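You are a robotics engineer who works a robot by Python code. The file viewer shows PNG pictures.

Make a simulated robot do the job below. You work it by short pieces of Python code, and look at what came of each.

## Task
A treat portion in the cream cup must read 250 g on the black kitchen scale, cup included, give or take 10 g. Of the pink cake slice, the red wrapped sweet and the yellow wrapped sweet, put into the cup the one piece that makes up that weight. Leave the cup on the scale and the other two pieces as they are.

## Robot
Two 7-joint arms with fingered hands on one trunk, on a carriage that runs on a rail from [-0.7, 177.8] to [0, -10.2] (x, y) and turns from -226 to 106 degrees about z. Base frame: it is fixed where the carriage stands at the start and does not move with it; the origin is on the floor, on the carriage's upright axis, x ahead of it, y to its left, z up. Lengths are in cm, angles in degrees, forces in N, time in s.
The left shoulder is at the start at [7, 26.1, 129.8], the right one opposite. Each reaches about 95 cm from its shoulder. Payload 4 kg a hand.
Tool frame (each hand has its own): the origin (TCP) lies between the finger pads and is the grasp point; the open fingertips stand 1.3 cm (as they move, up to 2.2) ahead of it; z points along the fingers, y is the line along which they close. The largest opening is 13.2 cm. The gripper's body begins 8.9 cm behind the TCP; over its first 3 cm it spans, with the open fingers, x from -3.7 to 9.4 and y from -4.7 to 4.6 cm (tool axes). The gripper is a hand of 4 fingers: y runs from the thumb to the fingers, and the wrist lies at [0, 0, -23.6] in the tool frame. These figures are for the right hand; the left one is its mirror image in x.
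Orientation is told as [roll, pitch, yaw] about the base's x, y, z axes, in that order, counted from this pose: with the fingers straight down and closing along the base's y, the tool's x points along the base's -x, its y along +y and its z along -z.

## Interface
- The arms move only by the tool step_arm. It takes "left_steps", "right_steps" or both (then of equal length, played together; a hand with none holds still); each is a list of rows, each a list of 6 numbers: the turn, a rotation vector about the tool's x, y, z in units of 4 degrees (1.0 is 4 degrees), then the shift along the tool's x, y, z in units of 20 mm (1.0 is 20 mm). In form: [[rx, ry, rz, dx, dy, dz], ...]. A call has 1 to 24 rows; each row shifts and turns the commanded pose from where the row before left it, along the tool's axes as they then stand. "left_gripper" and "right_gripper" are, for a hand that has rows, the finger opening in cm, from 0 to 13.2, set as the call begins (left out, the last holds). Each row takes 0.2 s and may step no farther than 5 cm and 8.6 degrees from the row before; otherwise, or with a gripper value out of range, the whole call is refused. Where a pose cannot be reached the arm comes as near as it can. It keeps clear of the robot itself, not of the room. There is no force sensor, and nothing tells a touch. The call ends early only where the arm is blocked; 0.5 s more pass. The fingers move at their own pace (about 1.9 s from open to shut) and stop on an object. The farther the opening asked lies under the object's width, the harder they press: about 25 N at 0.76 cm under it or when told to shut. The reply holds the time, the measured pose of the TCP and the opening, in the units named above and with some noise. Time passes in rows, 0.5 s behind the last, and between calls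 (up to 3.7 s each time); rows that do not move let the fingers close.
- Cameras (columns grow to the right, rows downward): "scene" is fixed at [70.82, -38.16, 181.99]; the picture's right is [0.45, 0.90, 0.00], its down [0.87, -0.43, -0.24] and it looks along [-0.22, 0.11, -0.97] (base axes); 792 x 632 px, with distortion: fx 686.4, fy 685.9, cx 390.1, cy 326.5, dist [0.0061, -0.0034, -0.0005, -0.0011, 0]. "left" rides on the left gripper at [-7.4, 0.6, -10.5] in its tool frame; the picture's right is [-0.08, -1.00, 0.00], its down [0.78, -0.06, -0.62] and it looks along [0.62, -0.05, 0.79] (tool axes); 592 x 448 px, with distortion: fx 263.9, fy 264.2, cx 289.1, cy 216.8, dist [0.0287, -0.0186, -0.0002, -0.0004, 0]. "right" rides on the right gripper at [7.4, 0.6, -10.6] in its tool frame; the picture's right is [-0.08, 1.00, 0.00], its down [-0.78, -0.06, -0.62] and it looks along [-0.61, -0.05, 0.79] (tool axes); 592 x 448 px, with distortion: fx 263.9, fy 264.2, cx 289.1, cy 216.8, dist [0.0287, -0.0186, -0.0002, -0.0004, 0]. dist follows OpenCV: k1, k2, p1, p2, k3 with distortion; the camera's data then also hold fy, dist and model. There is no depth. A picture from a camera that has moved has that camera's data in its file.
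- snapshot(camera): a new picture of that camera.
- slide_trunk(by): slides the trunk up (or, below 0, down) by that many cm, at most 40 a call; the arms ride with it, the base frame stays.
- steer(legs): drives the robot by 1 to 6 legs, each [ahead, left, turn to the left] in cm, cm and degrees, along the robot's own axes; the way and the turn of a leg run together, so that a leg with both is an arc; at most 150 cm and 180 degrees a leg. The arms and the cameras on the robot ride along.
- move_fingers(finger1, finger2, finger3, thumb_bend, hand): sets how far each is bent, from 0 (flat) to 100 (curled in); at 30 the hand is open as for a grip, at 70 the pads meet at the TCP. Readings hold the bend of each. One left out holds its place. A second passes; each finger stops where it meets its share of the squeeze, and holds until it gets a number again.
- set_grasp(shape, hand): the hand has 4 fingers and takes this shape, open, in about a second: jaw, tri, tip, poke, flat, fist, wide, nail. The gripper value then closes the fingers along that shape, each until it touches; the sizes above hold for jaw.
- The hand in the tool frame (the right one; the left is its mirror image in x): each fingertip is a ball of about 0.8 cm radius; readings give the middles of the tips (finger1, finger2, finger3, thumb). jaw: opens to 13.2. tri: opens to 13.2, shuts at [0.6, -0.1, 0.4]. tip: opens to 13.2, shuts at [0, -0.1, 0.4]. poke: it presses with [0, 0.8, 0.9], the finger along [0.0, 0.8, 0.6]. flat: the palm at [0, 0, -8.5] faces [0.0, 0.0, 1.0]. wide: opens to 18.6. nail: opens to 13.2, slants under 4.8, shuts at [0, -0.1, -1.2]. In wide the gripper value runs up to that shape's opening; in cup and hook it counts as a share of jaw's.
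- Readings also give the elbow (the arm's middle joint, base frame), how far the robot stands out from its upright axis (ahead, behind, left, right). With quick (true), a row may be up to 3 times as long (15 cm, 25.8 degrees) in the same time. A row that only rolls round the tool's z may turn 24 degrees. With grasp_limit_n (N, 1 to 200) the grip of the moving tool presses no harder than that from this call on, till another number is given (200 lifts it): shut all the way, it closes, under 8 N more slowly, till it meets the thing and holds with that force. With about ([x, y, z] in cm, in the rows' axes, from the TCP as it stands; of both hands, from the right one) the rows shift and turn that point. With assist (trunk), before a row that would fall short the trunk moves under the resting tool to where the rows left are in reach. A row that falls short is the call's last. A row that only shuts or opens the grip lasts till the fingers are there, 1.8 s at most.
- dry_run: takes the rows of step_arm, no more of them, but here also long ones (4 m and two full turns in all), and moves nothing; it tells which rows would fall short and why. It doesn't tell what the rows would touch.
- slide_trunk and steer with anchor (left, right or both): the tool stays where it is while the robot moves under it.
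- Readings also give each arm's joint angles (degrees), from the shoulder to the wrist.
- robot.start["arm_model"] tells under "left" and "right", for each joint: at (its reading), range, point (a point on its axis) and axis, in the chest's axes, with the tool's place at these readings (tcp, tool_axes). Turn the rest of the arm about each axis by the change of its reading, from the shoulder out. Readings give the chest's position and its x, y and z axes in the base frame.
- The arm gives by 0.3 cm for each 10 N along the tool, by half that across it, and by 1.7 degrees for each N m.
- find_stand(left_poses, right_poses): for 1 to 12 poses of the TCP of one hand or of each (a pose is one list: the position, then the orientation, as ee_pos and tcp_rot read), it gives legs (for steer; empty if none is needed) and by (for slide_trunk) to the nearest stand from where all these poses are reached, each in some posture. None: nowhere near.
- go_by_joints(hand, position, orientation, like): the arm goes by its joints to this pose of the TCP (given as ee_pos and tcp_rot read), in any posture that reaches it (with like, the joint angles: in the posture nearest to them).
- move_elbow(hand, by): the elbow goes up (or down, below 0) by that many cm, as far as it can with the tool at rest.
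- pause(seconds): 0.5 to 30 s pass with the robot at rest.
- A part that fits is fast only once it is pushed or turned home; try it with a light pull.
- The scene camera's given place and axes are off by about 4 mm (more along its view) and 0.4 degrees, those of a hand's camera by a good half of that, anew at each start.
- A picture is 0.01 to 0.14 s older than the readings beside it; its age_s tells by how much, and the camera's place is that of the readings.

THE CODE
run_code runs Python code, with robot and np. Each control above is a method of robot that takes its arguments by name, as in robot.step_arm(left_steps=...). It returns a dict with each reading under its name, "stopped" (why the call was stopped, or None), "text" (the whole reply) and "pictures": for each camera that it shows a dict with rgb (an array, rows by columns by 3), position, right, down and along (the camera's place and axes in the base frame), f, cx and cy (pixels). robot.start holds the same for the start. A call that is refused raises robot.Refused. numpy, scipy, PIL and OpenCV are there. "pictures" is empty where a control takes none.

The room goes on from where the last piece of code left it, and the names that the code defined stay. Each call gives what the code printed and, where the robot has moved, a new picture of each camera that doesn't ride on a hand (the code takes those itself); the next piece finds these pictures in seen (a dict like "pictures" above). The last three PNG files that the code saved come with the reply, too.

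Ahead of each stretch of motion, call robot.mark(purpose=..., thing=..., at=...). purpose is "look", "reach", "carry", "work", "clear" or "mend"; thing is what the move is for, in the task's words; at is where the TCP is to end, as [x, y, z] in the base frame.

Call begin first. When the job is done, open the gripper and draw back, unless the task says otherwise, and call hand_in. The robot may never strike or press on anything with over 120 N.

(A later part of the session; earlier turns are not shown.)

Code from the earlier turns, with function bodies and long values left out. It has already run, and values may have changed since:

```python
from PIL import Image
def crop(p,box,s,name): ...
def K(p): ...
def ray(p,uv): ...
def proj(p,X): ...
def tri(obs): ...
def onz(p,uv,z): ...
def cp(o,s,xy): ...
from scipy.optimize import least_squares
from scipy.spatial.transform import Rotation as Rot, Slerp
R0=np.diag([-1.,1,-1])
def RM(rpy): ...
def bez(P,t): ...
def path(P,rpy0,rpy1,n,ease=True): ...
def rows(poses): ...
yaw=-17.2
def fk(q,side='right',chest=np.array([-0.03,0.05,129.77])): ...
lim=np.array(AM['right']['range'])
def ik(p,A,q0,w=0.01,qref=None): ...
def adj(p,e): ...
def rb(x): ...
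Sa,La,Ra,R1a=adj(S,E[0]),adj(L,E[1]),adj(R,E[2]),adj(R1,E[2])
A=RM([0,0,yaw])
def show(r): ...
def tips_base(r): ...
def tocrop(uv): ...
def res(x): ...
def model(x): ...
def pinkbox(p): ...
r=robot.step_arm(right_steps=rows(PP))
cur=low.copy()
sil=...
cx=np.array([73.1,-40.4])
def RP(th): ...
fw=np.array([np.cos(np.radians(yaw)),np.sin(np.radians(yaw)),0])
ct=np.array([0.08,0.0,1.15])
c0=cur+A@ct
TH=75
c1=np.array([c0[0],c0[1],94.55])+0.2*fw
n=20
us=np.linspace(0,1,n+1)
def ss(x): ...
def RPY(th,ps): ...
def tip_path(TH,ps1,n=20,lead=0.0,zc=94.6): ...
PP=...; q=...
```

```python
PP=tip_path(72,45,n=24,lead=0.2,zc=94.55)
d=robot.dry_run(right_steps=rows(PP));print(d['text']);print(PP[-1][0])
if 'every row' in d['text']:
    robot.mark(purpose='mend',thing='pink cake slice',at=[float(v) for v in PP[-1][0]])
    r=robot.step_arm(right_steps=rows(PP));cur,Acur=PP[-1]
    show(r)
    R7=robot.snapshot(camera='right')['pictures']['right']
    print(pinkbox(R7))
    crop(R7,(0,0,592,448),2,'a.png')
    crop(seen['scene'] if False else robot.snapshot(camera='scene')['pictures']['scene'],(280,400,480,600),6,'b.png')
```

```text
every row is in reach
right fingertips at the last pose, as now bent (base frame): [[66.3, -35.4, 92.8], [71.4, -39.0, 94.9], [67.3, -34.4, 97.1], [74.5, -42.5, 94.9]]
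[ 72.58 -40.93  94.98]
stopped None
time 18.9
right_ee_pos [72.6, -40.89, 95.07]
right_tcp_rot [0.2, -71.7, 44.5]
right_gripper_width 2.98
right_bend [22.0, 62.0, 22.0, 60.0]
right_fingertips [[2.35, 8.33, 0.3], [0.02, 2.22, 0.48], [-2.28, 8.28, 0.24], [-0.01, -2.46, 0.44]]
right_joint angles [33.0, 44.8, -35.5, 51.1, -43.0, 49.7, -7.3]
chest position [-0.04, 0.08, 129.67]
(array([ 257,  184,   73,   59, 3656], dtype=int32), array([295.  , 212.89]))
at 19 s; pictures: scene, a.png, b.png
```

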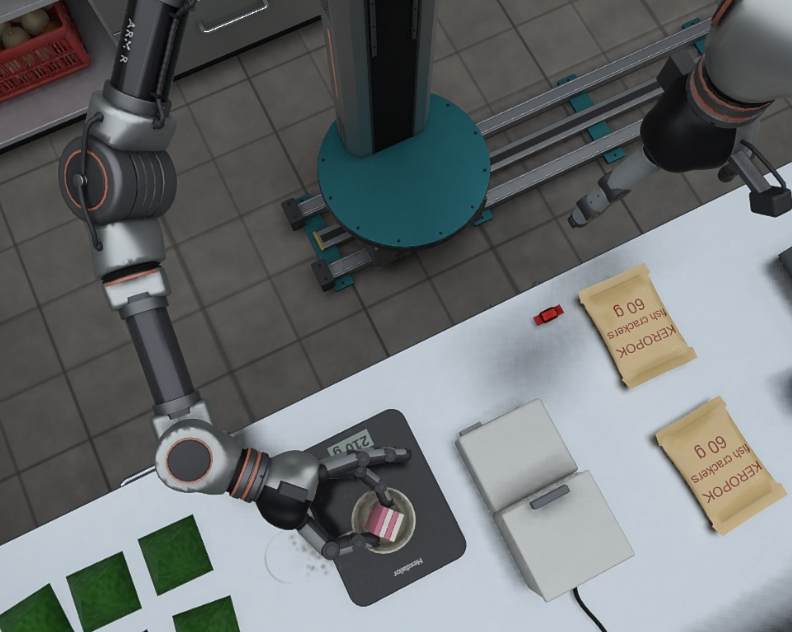

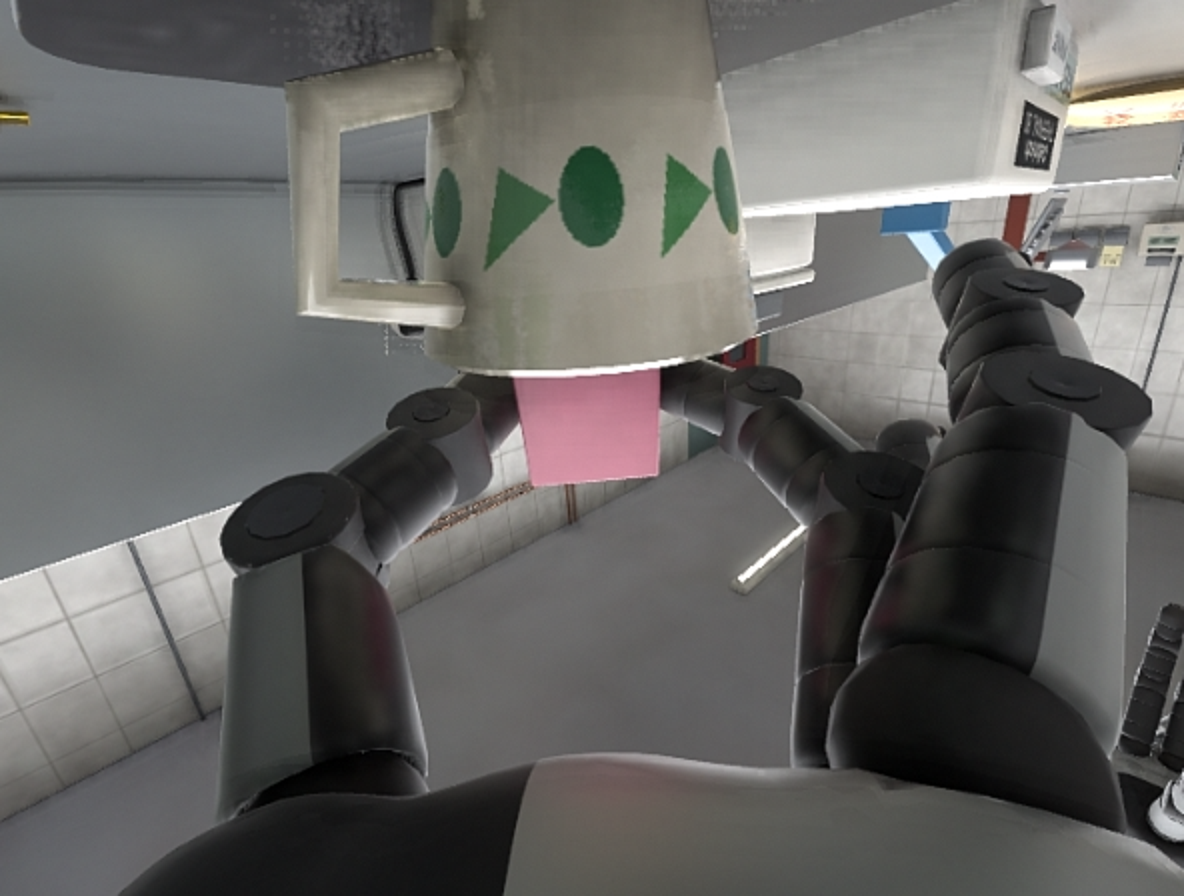

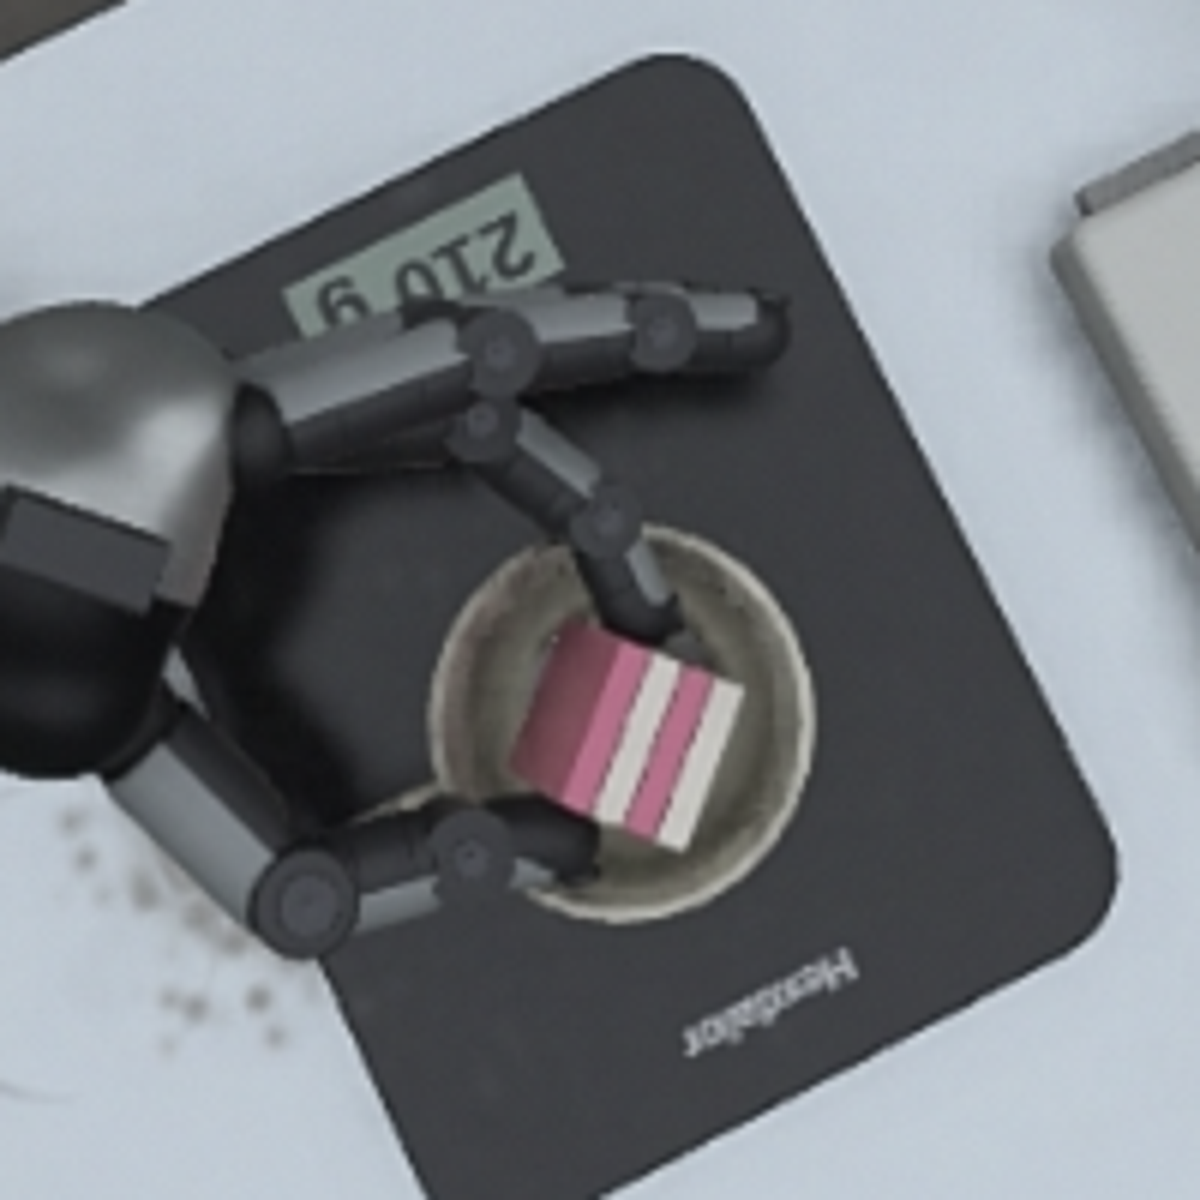

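```python
robot.mark(purpose='clear',thing='pink cake slice',at=[float(v) for v in cur])
r=robot.step_arm(right_steps=[[0]*6],right_gripper=6.0)
show(r)
crop(robot.snapshot(camera='scene')['pictures']['scene'],(280,400,480,600),6,'b.png')
crop(robot.snapshot(camera='right')['pictures']['right'],(0,0,592,448),2,'a.png')
```

```text
stopped None
time 20.3
right_ee_pos [72.6, -40.88, 95.08]
right_tcp_rot [0.4, -71.8, 44.6]
right_gripper_width 5.83
right_bend [1.0, 52.0, 1.0, 52.0]
right_fingertips [[2.4, 10.24, -1.2], [0.07, 3.77, 0.58], [-2.31, 10.2, -1.17], [0.01, -3.85, 0.48]]
right_joint angles [33.0, 44.8, -35.5, 51.1, -43.0, 49.7, -7.3]
chest position [-0.05, 0.08, 129.67]
at 20 s; pictures: scene, b.png, a.png
```

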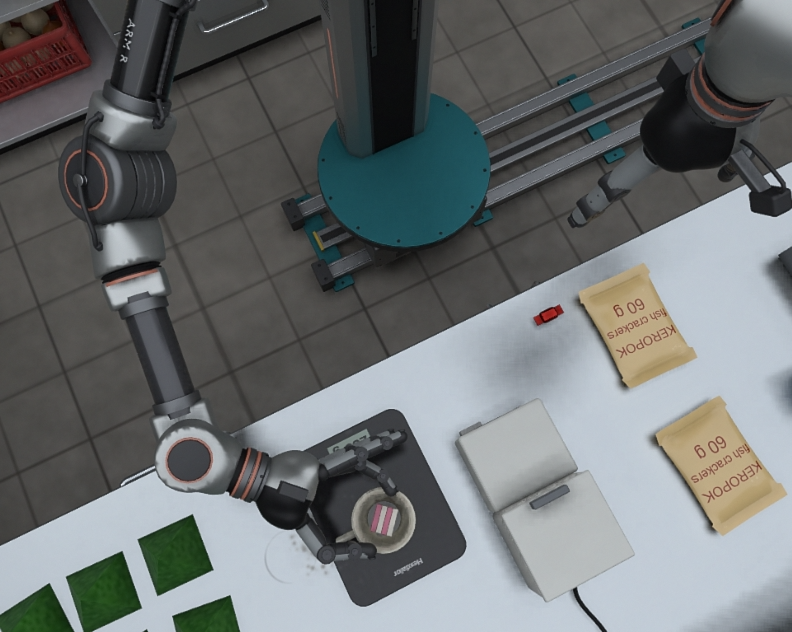

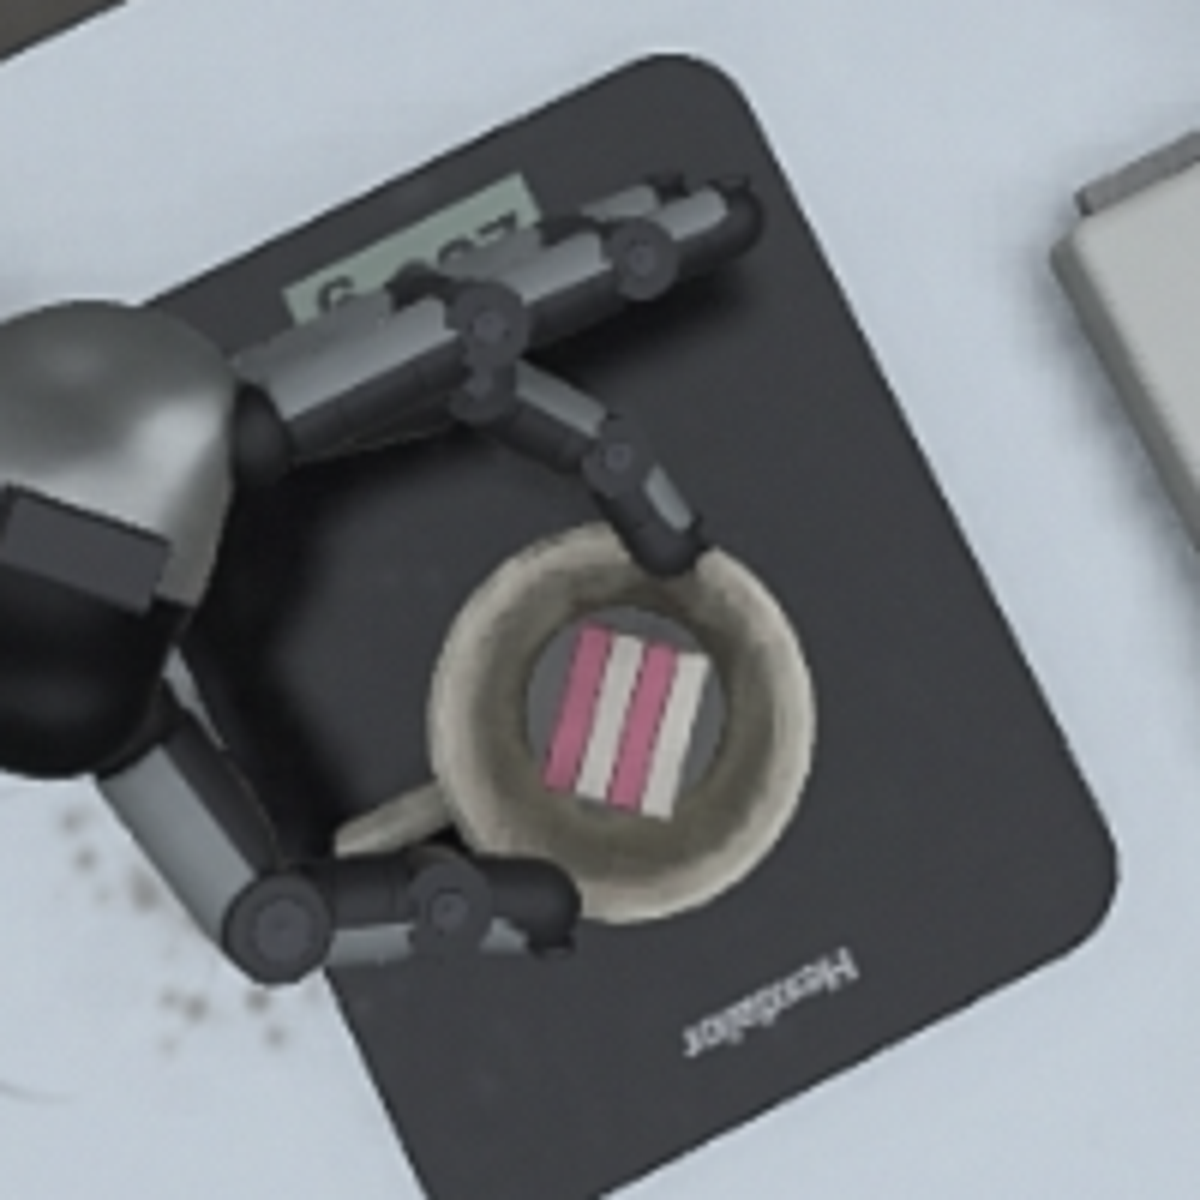

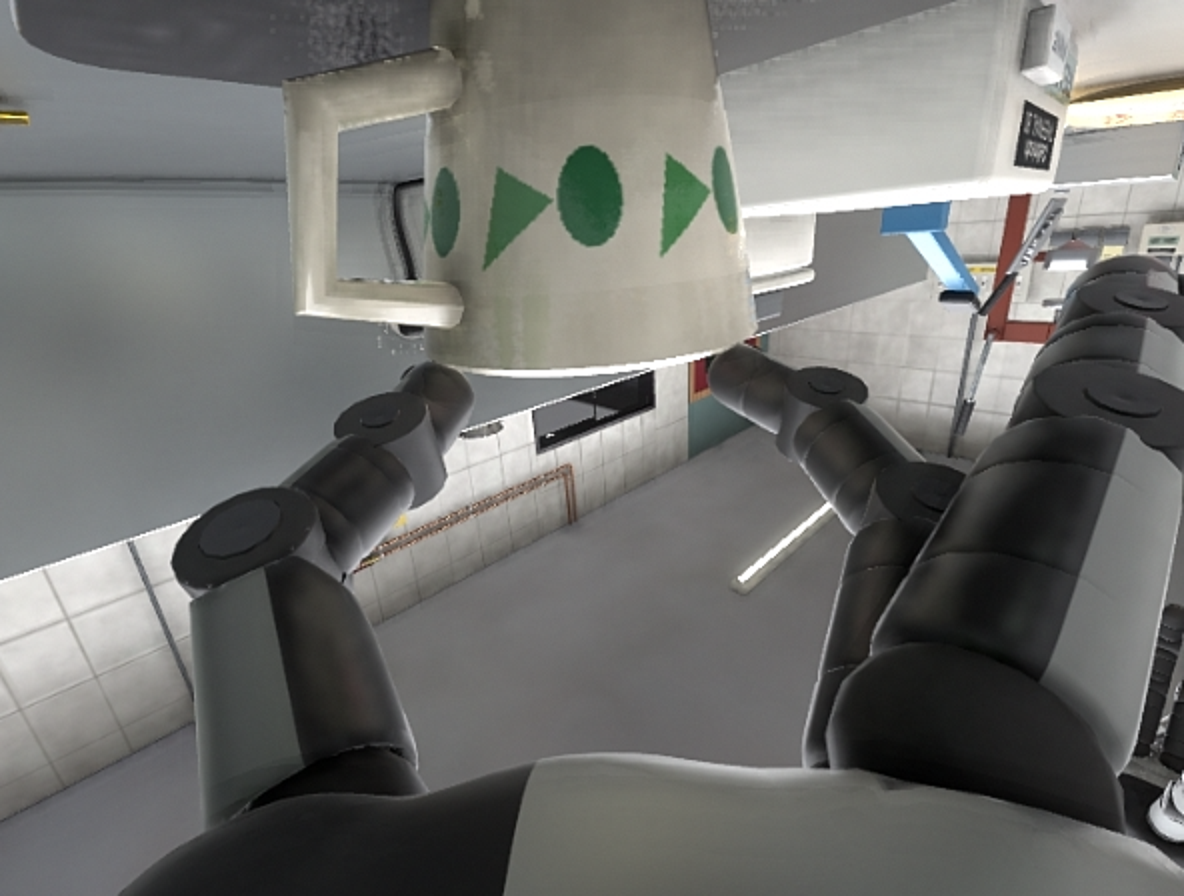

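```python
end=cur+np.array([-12,-13,12.])
ts=np.linspace(0,1,11);us=0.75*(3*ts**2-2*ts**3)+0.25*ts
PP=[(bez([cur,cur+[-2,-2,6],end],u),Acur) for u in us]
d=robot.dry_run(right_steps=rows(PP));print(d['text'])
if 'every row' in d['text']:
    robot.mark(purpose='clear',thing='cream cup',at=[float(v) for v in end])
    r=robot.step_arm(right_steps=rows(PP),right_gripper=13.2);cur=end
    show(r)
    S9=robot.snapshot(camera='scene')['pictures']['scene']
    im=Image.fromarray(S9['rgb']).crop((280,400,480,600)).resize((1000,1000),Image.BICUBIC).rotate(180);im.save('b.png')
    crop(robot.snapshot(camera='right')['pictures']['right'],(0,0,592,448),2,'a.png')
    crop(robot.snapshot(camera='left')['pictures']['left'],(180,0,592,120),3,'c.png')
```

```text
every row is in reach
right fingertips at the last pose, as now bent (base frame): [[52.0, -48.0, 105.2], [58.3, -50.8, 106.8], [53.0, -47.0, 109.6], [63.6, -56.4, 106.9]]
stopped None
time 22.7
right_ee_pos [60.49, -54.0, 107.08]
right_tcp_rot [0.2, -71.9, 44.7]
right_gripper_width 13.13
right_bend [1.0, 30.0, 1.0, 30.0]
right_fingertips [[2.26, 10.1, -1.13], [0.0, 7.38, 0.52], [-2.27, 10.07, -1.1], [0.0, -7.57, 0.38]]
right_joint angles [10.9, 70.3, -19.4, 69.8, -28.9, 55.8, -4.2]
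chest position [-0.04, 0.11, 129.73]
at 23 s; pictures: scene, b.png, a.png, c.png
```

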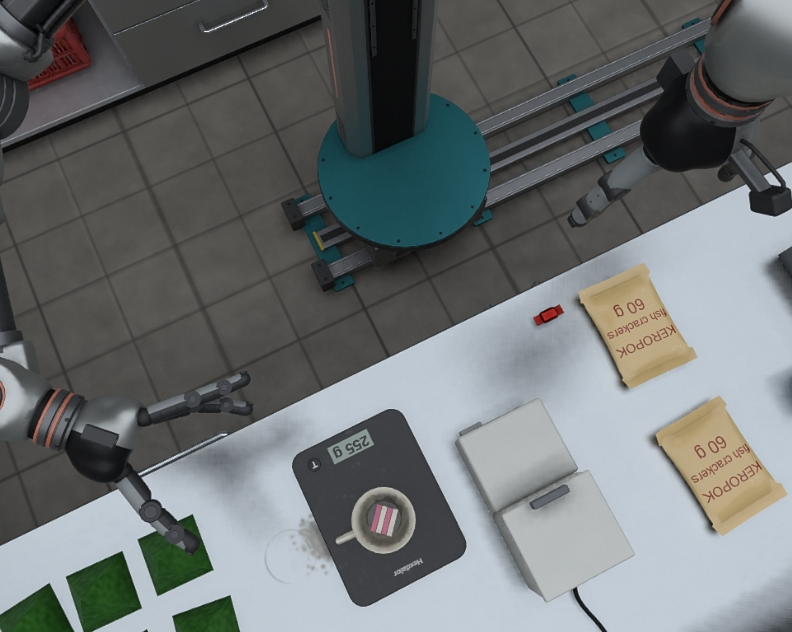

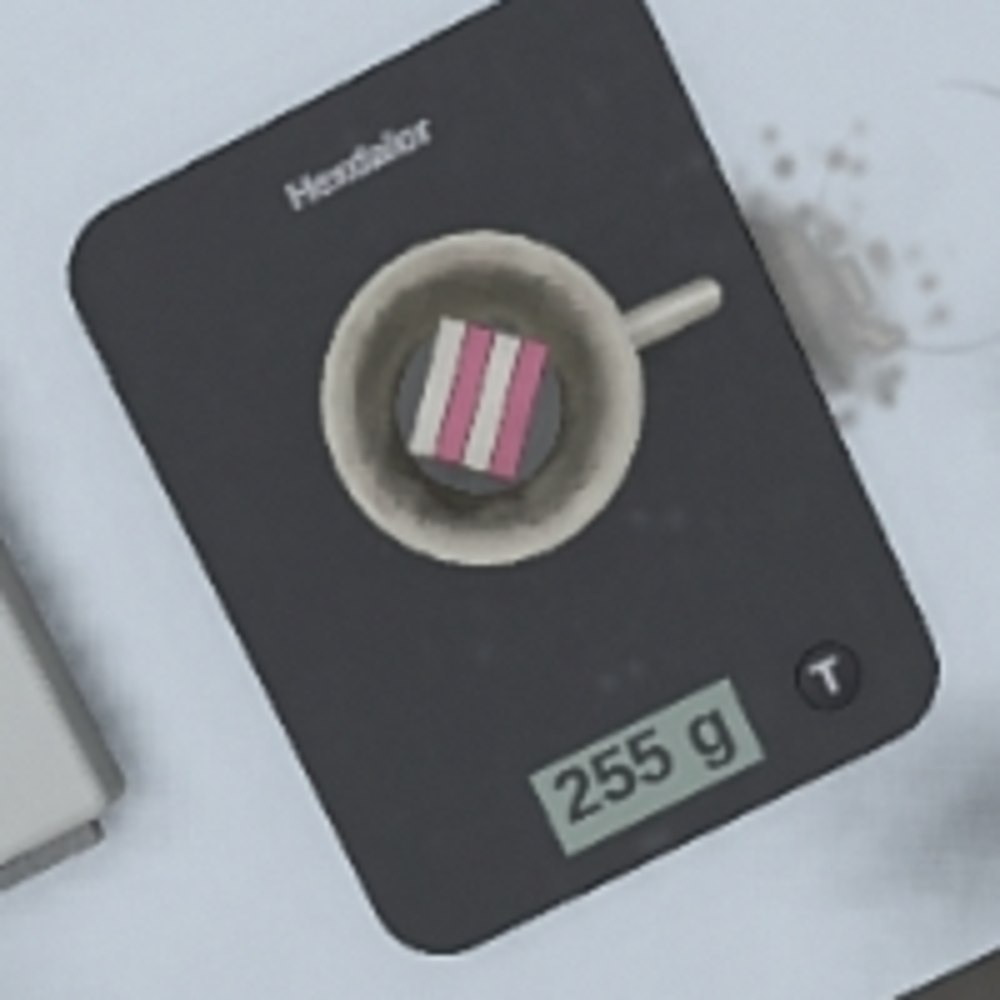

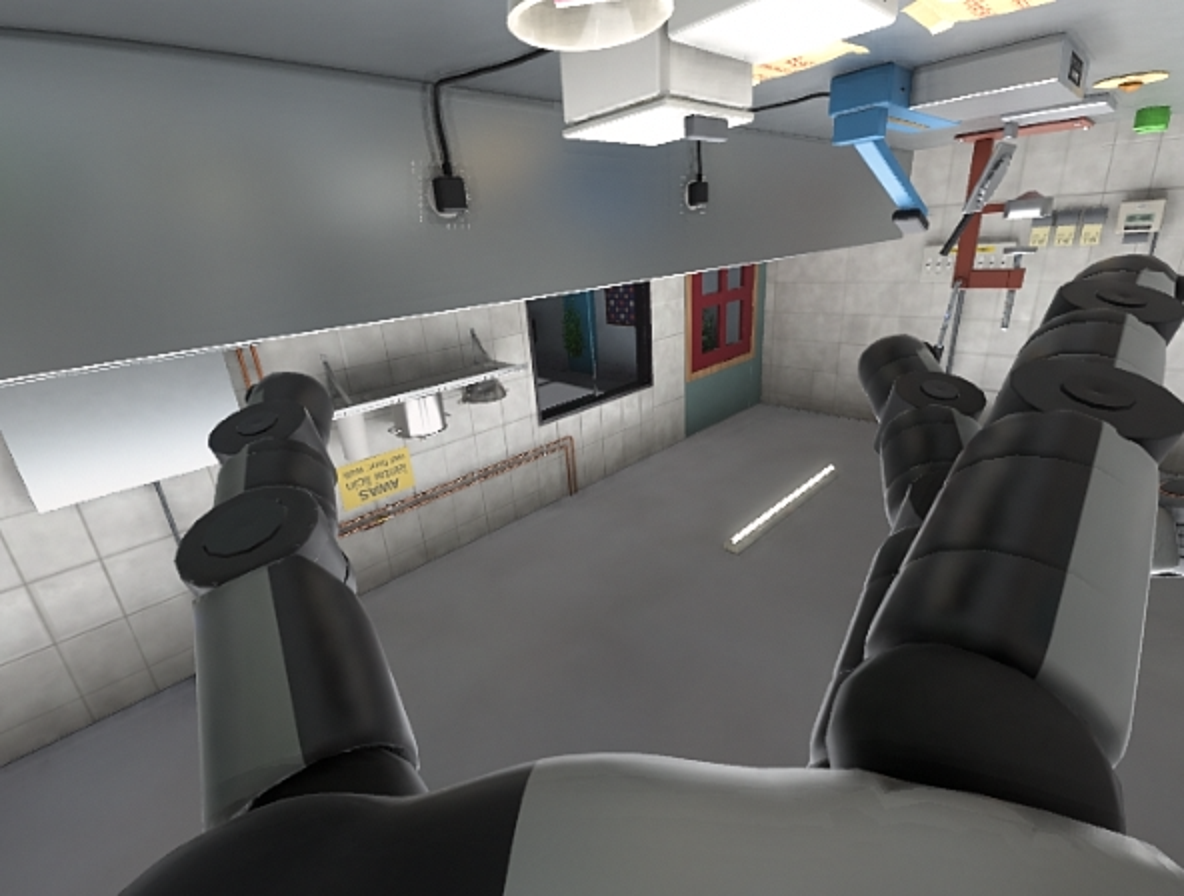

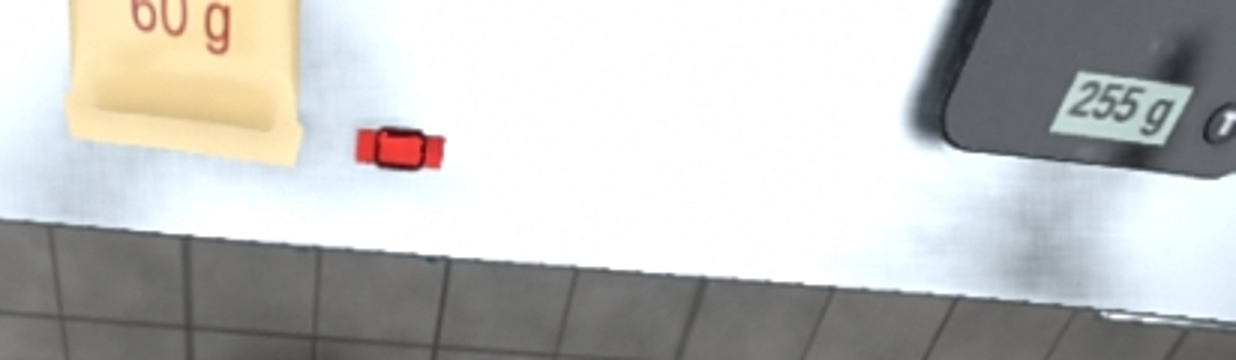

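Request:
hand_in()

```text
Handed in.
```

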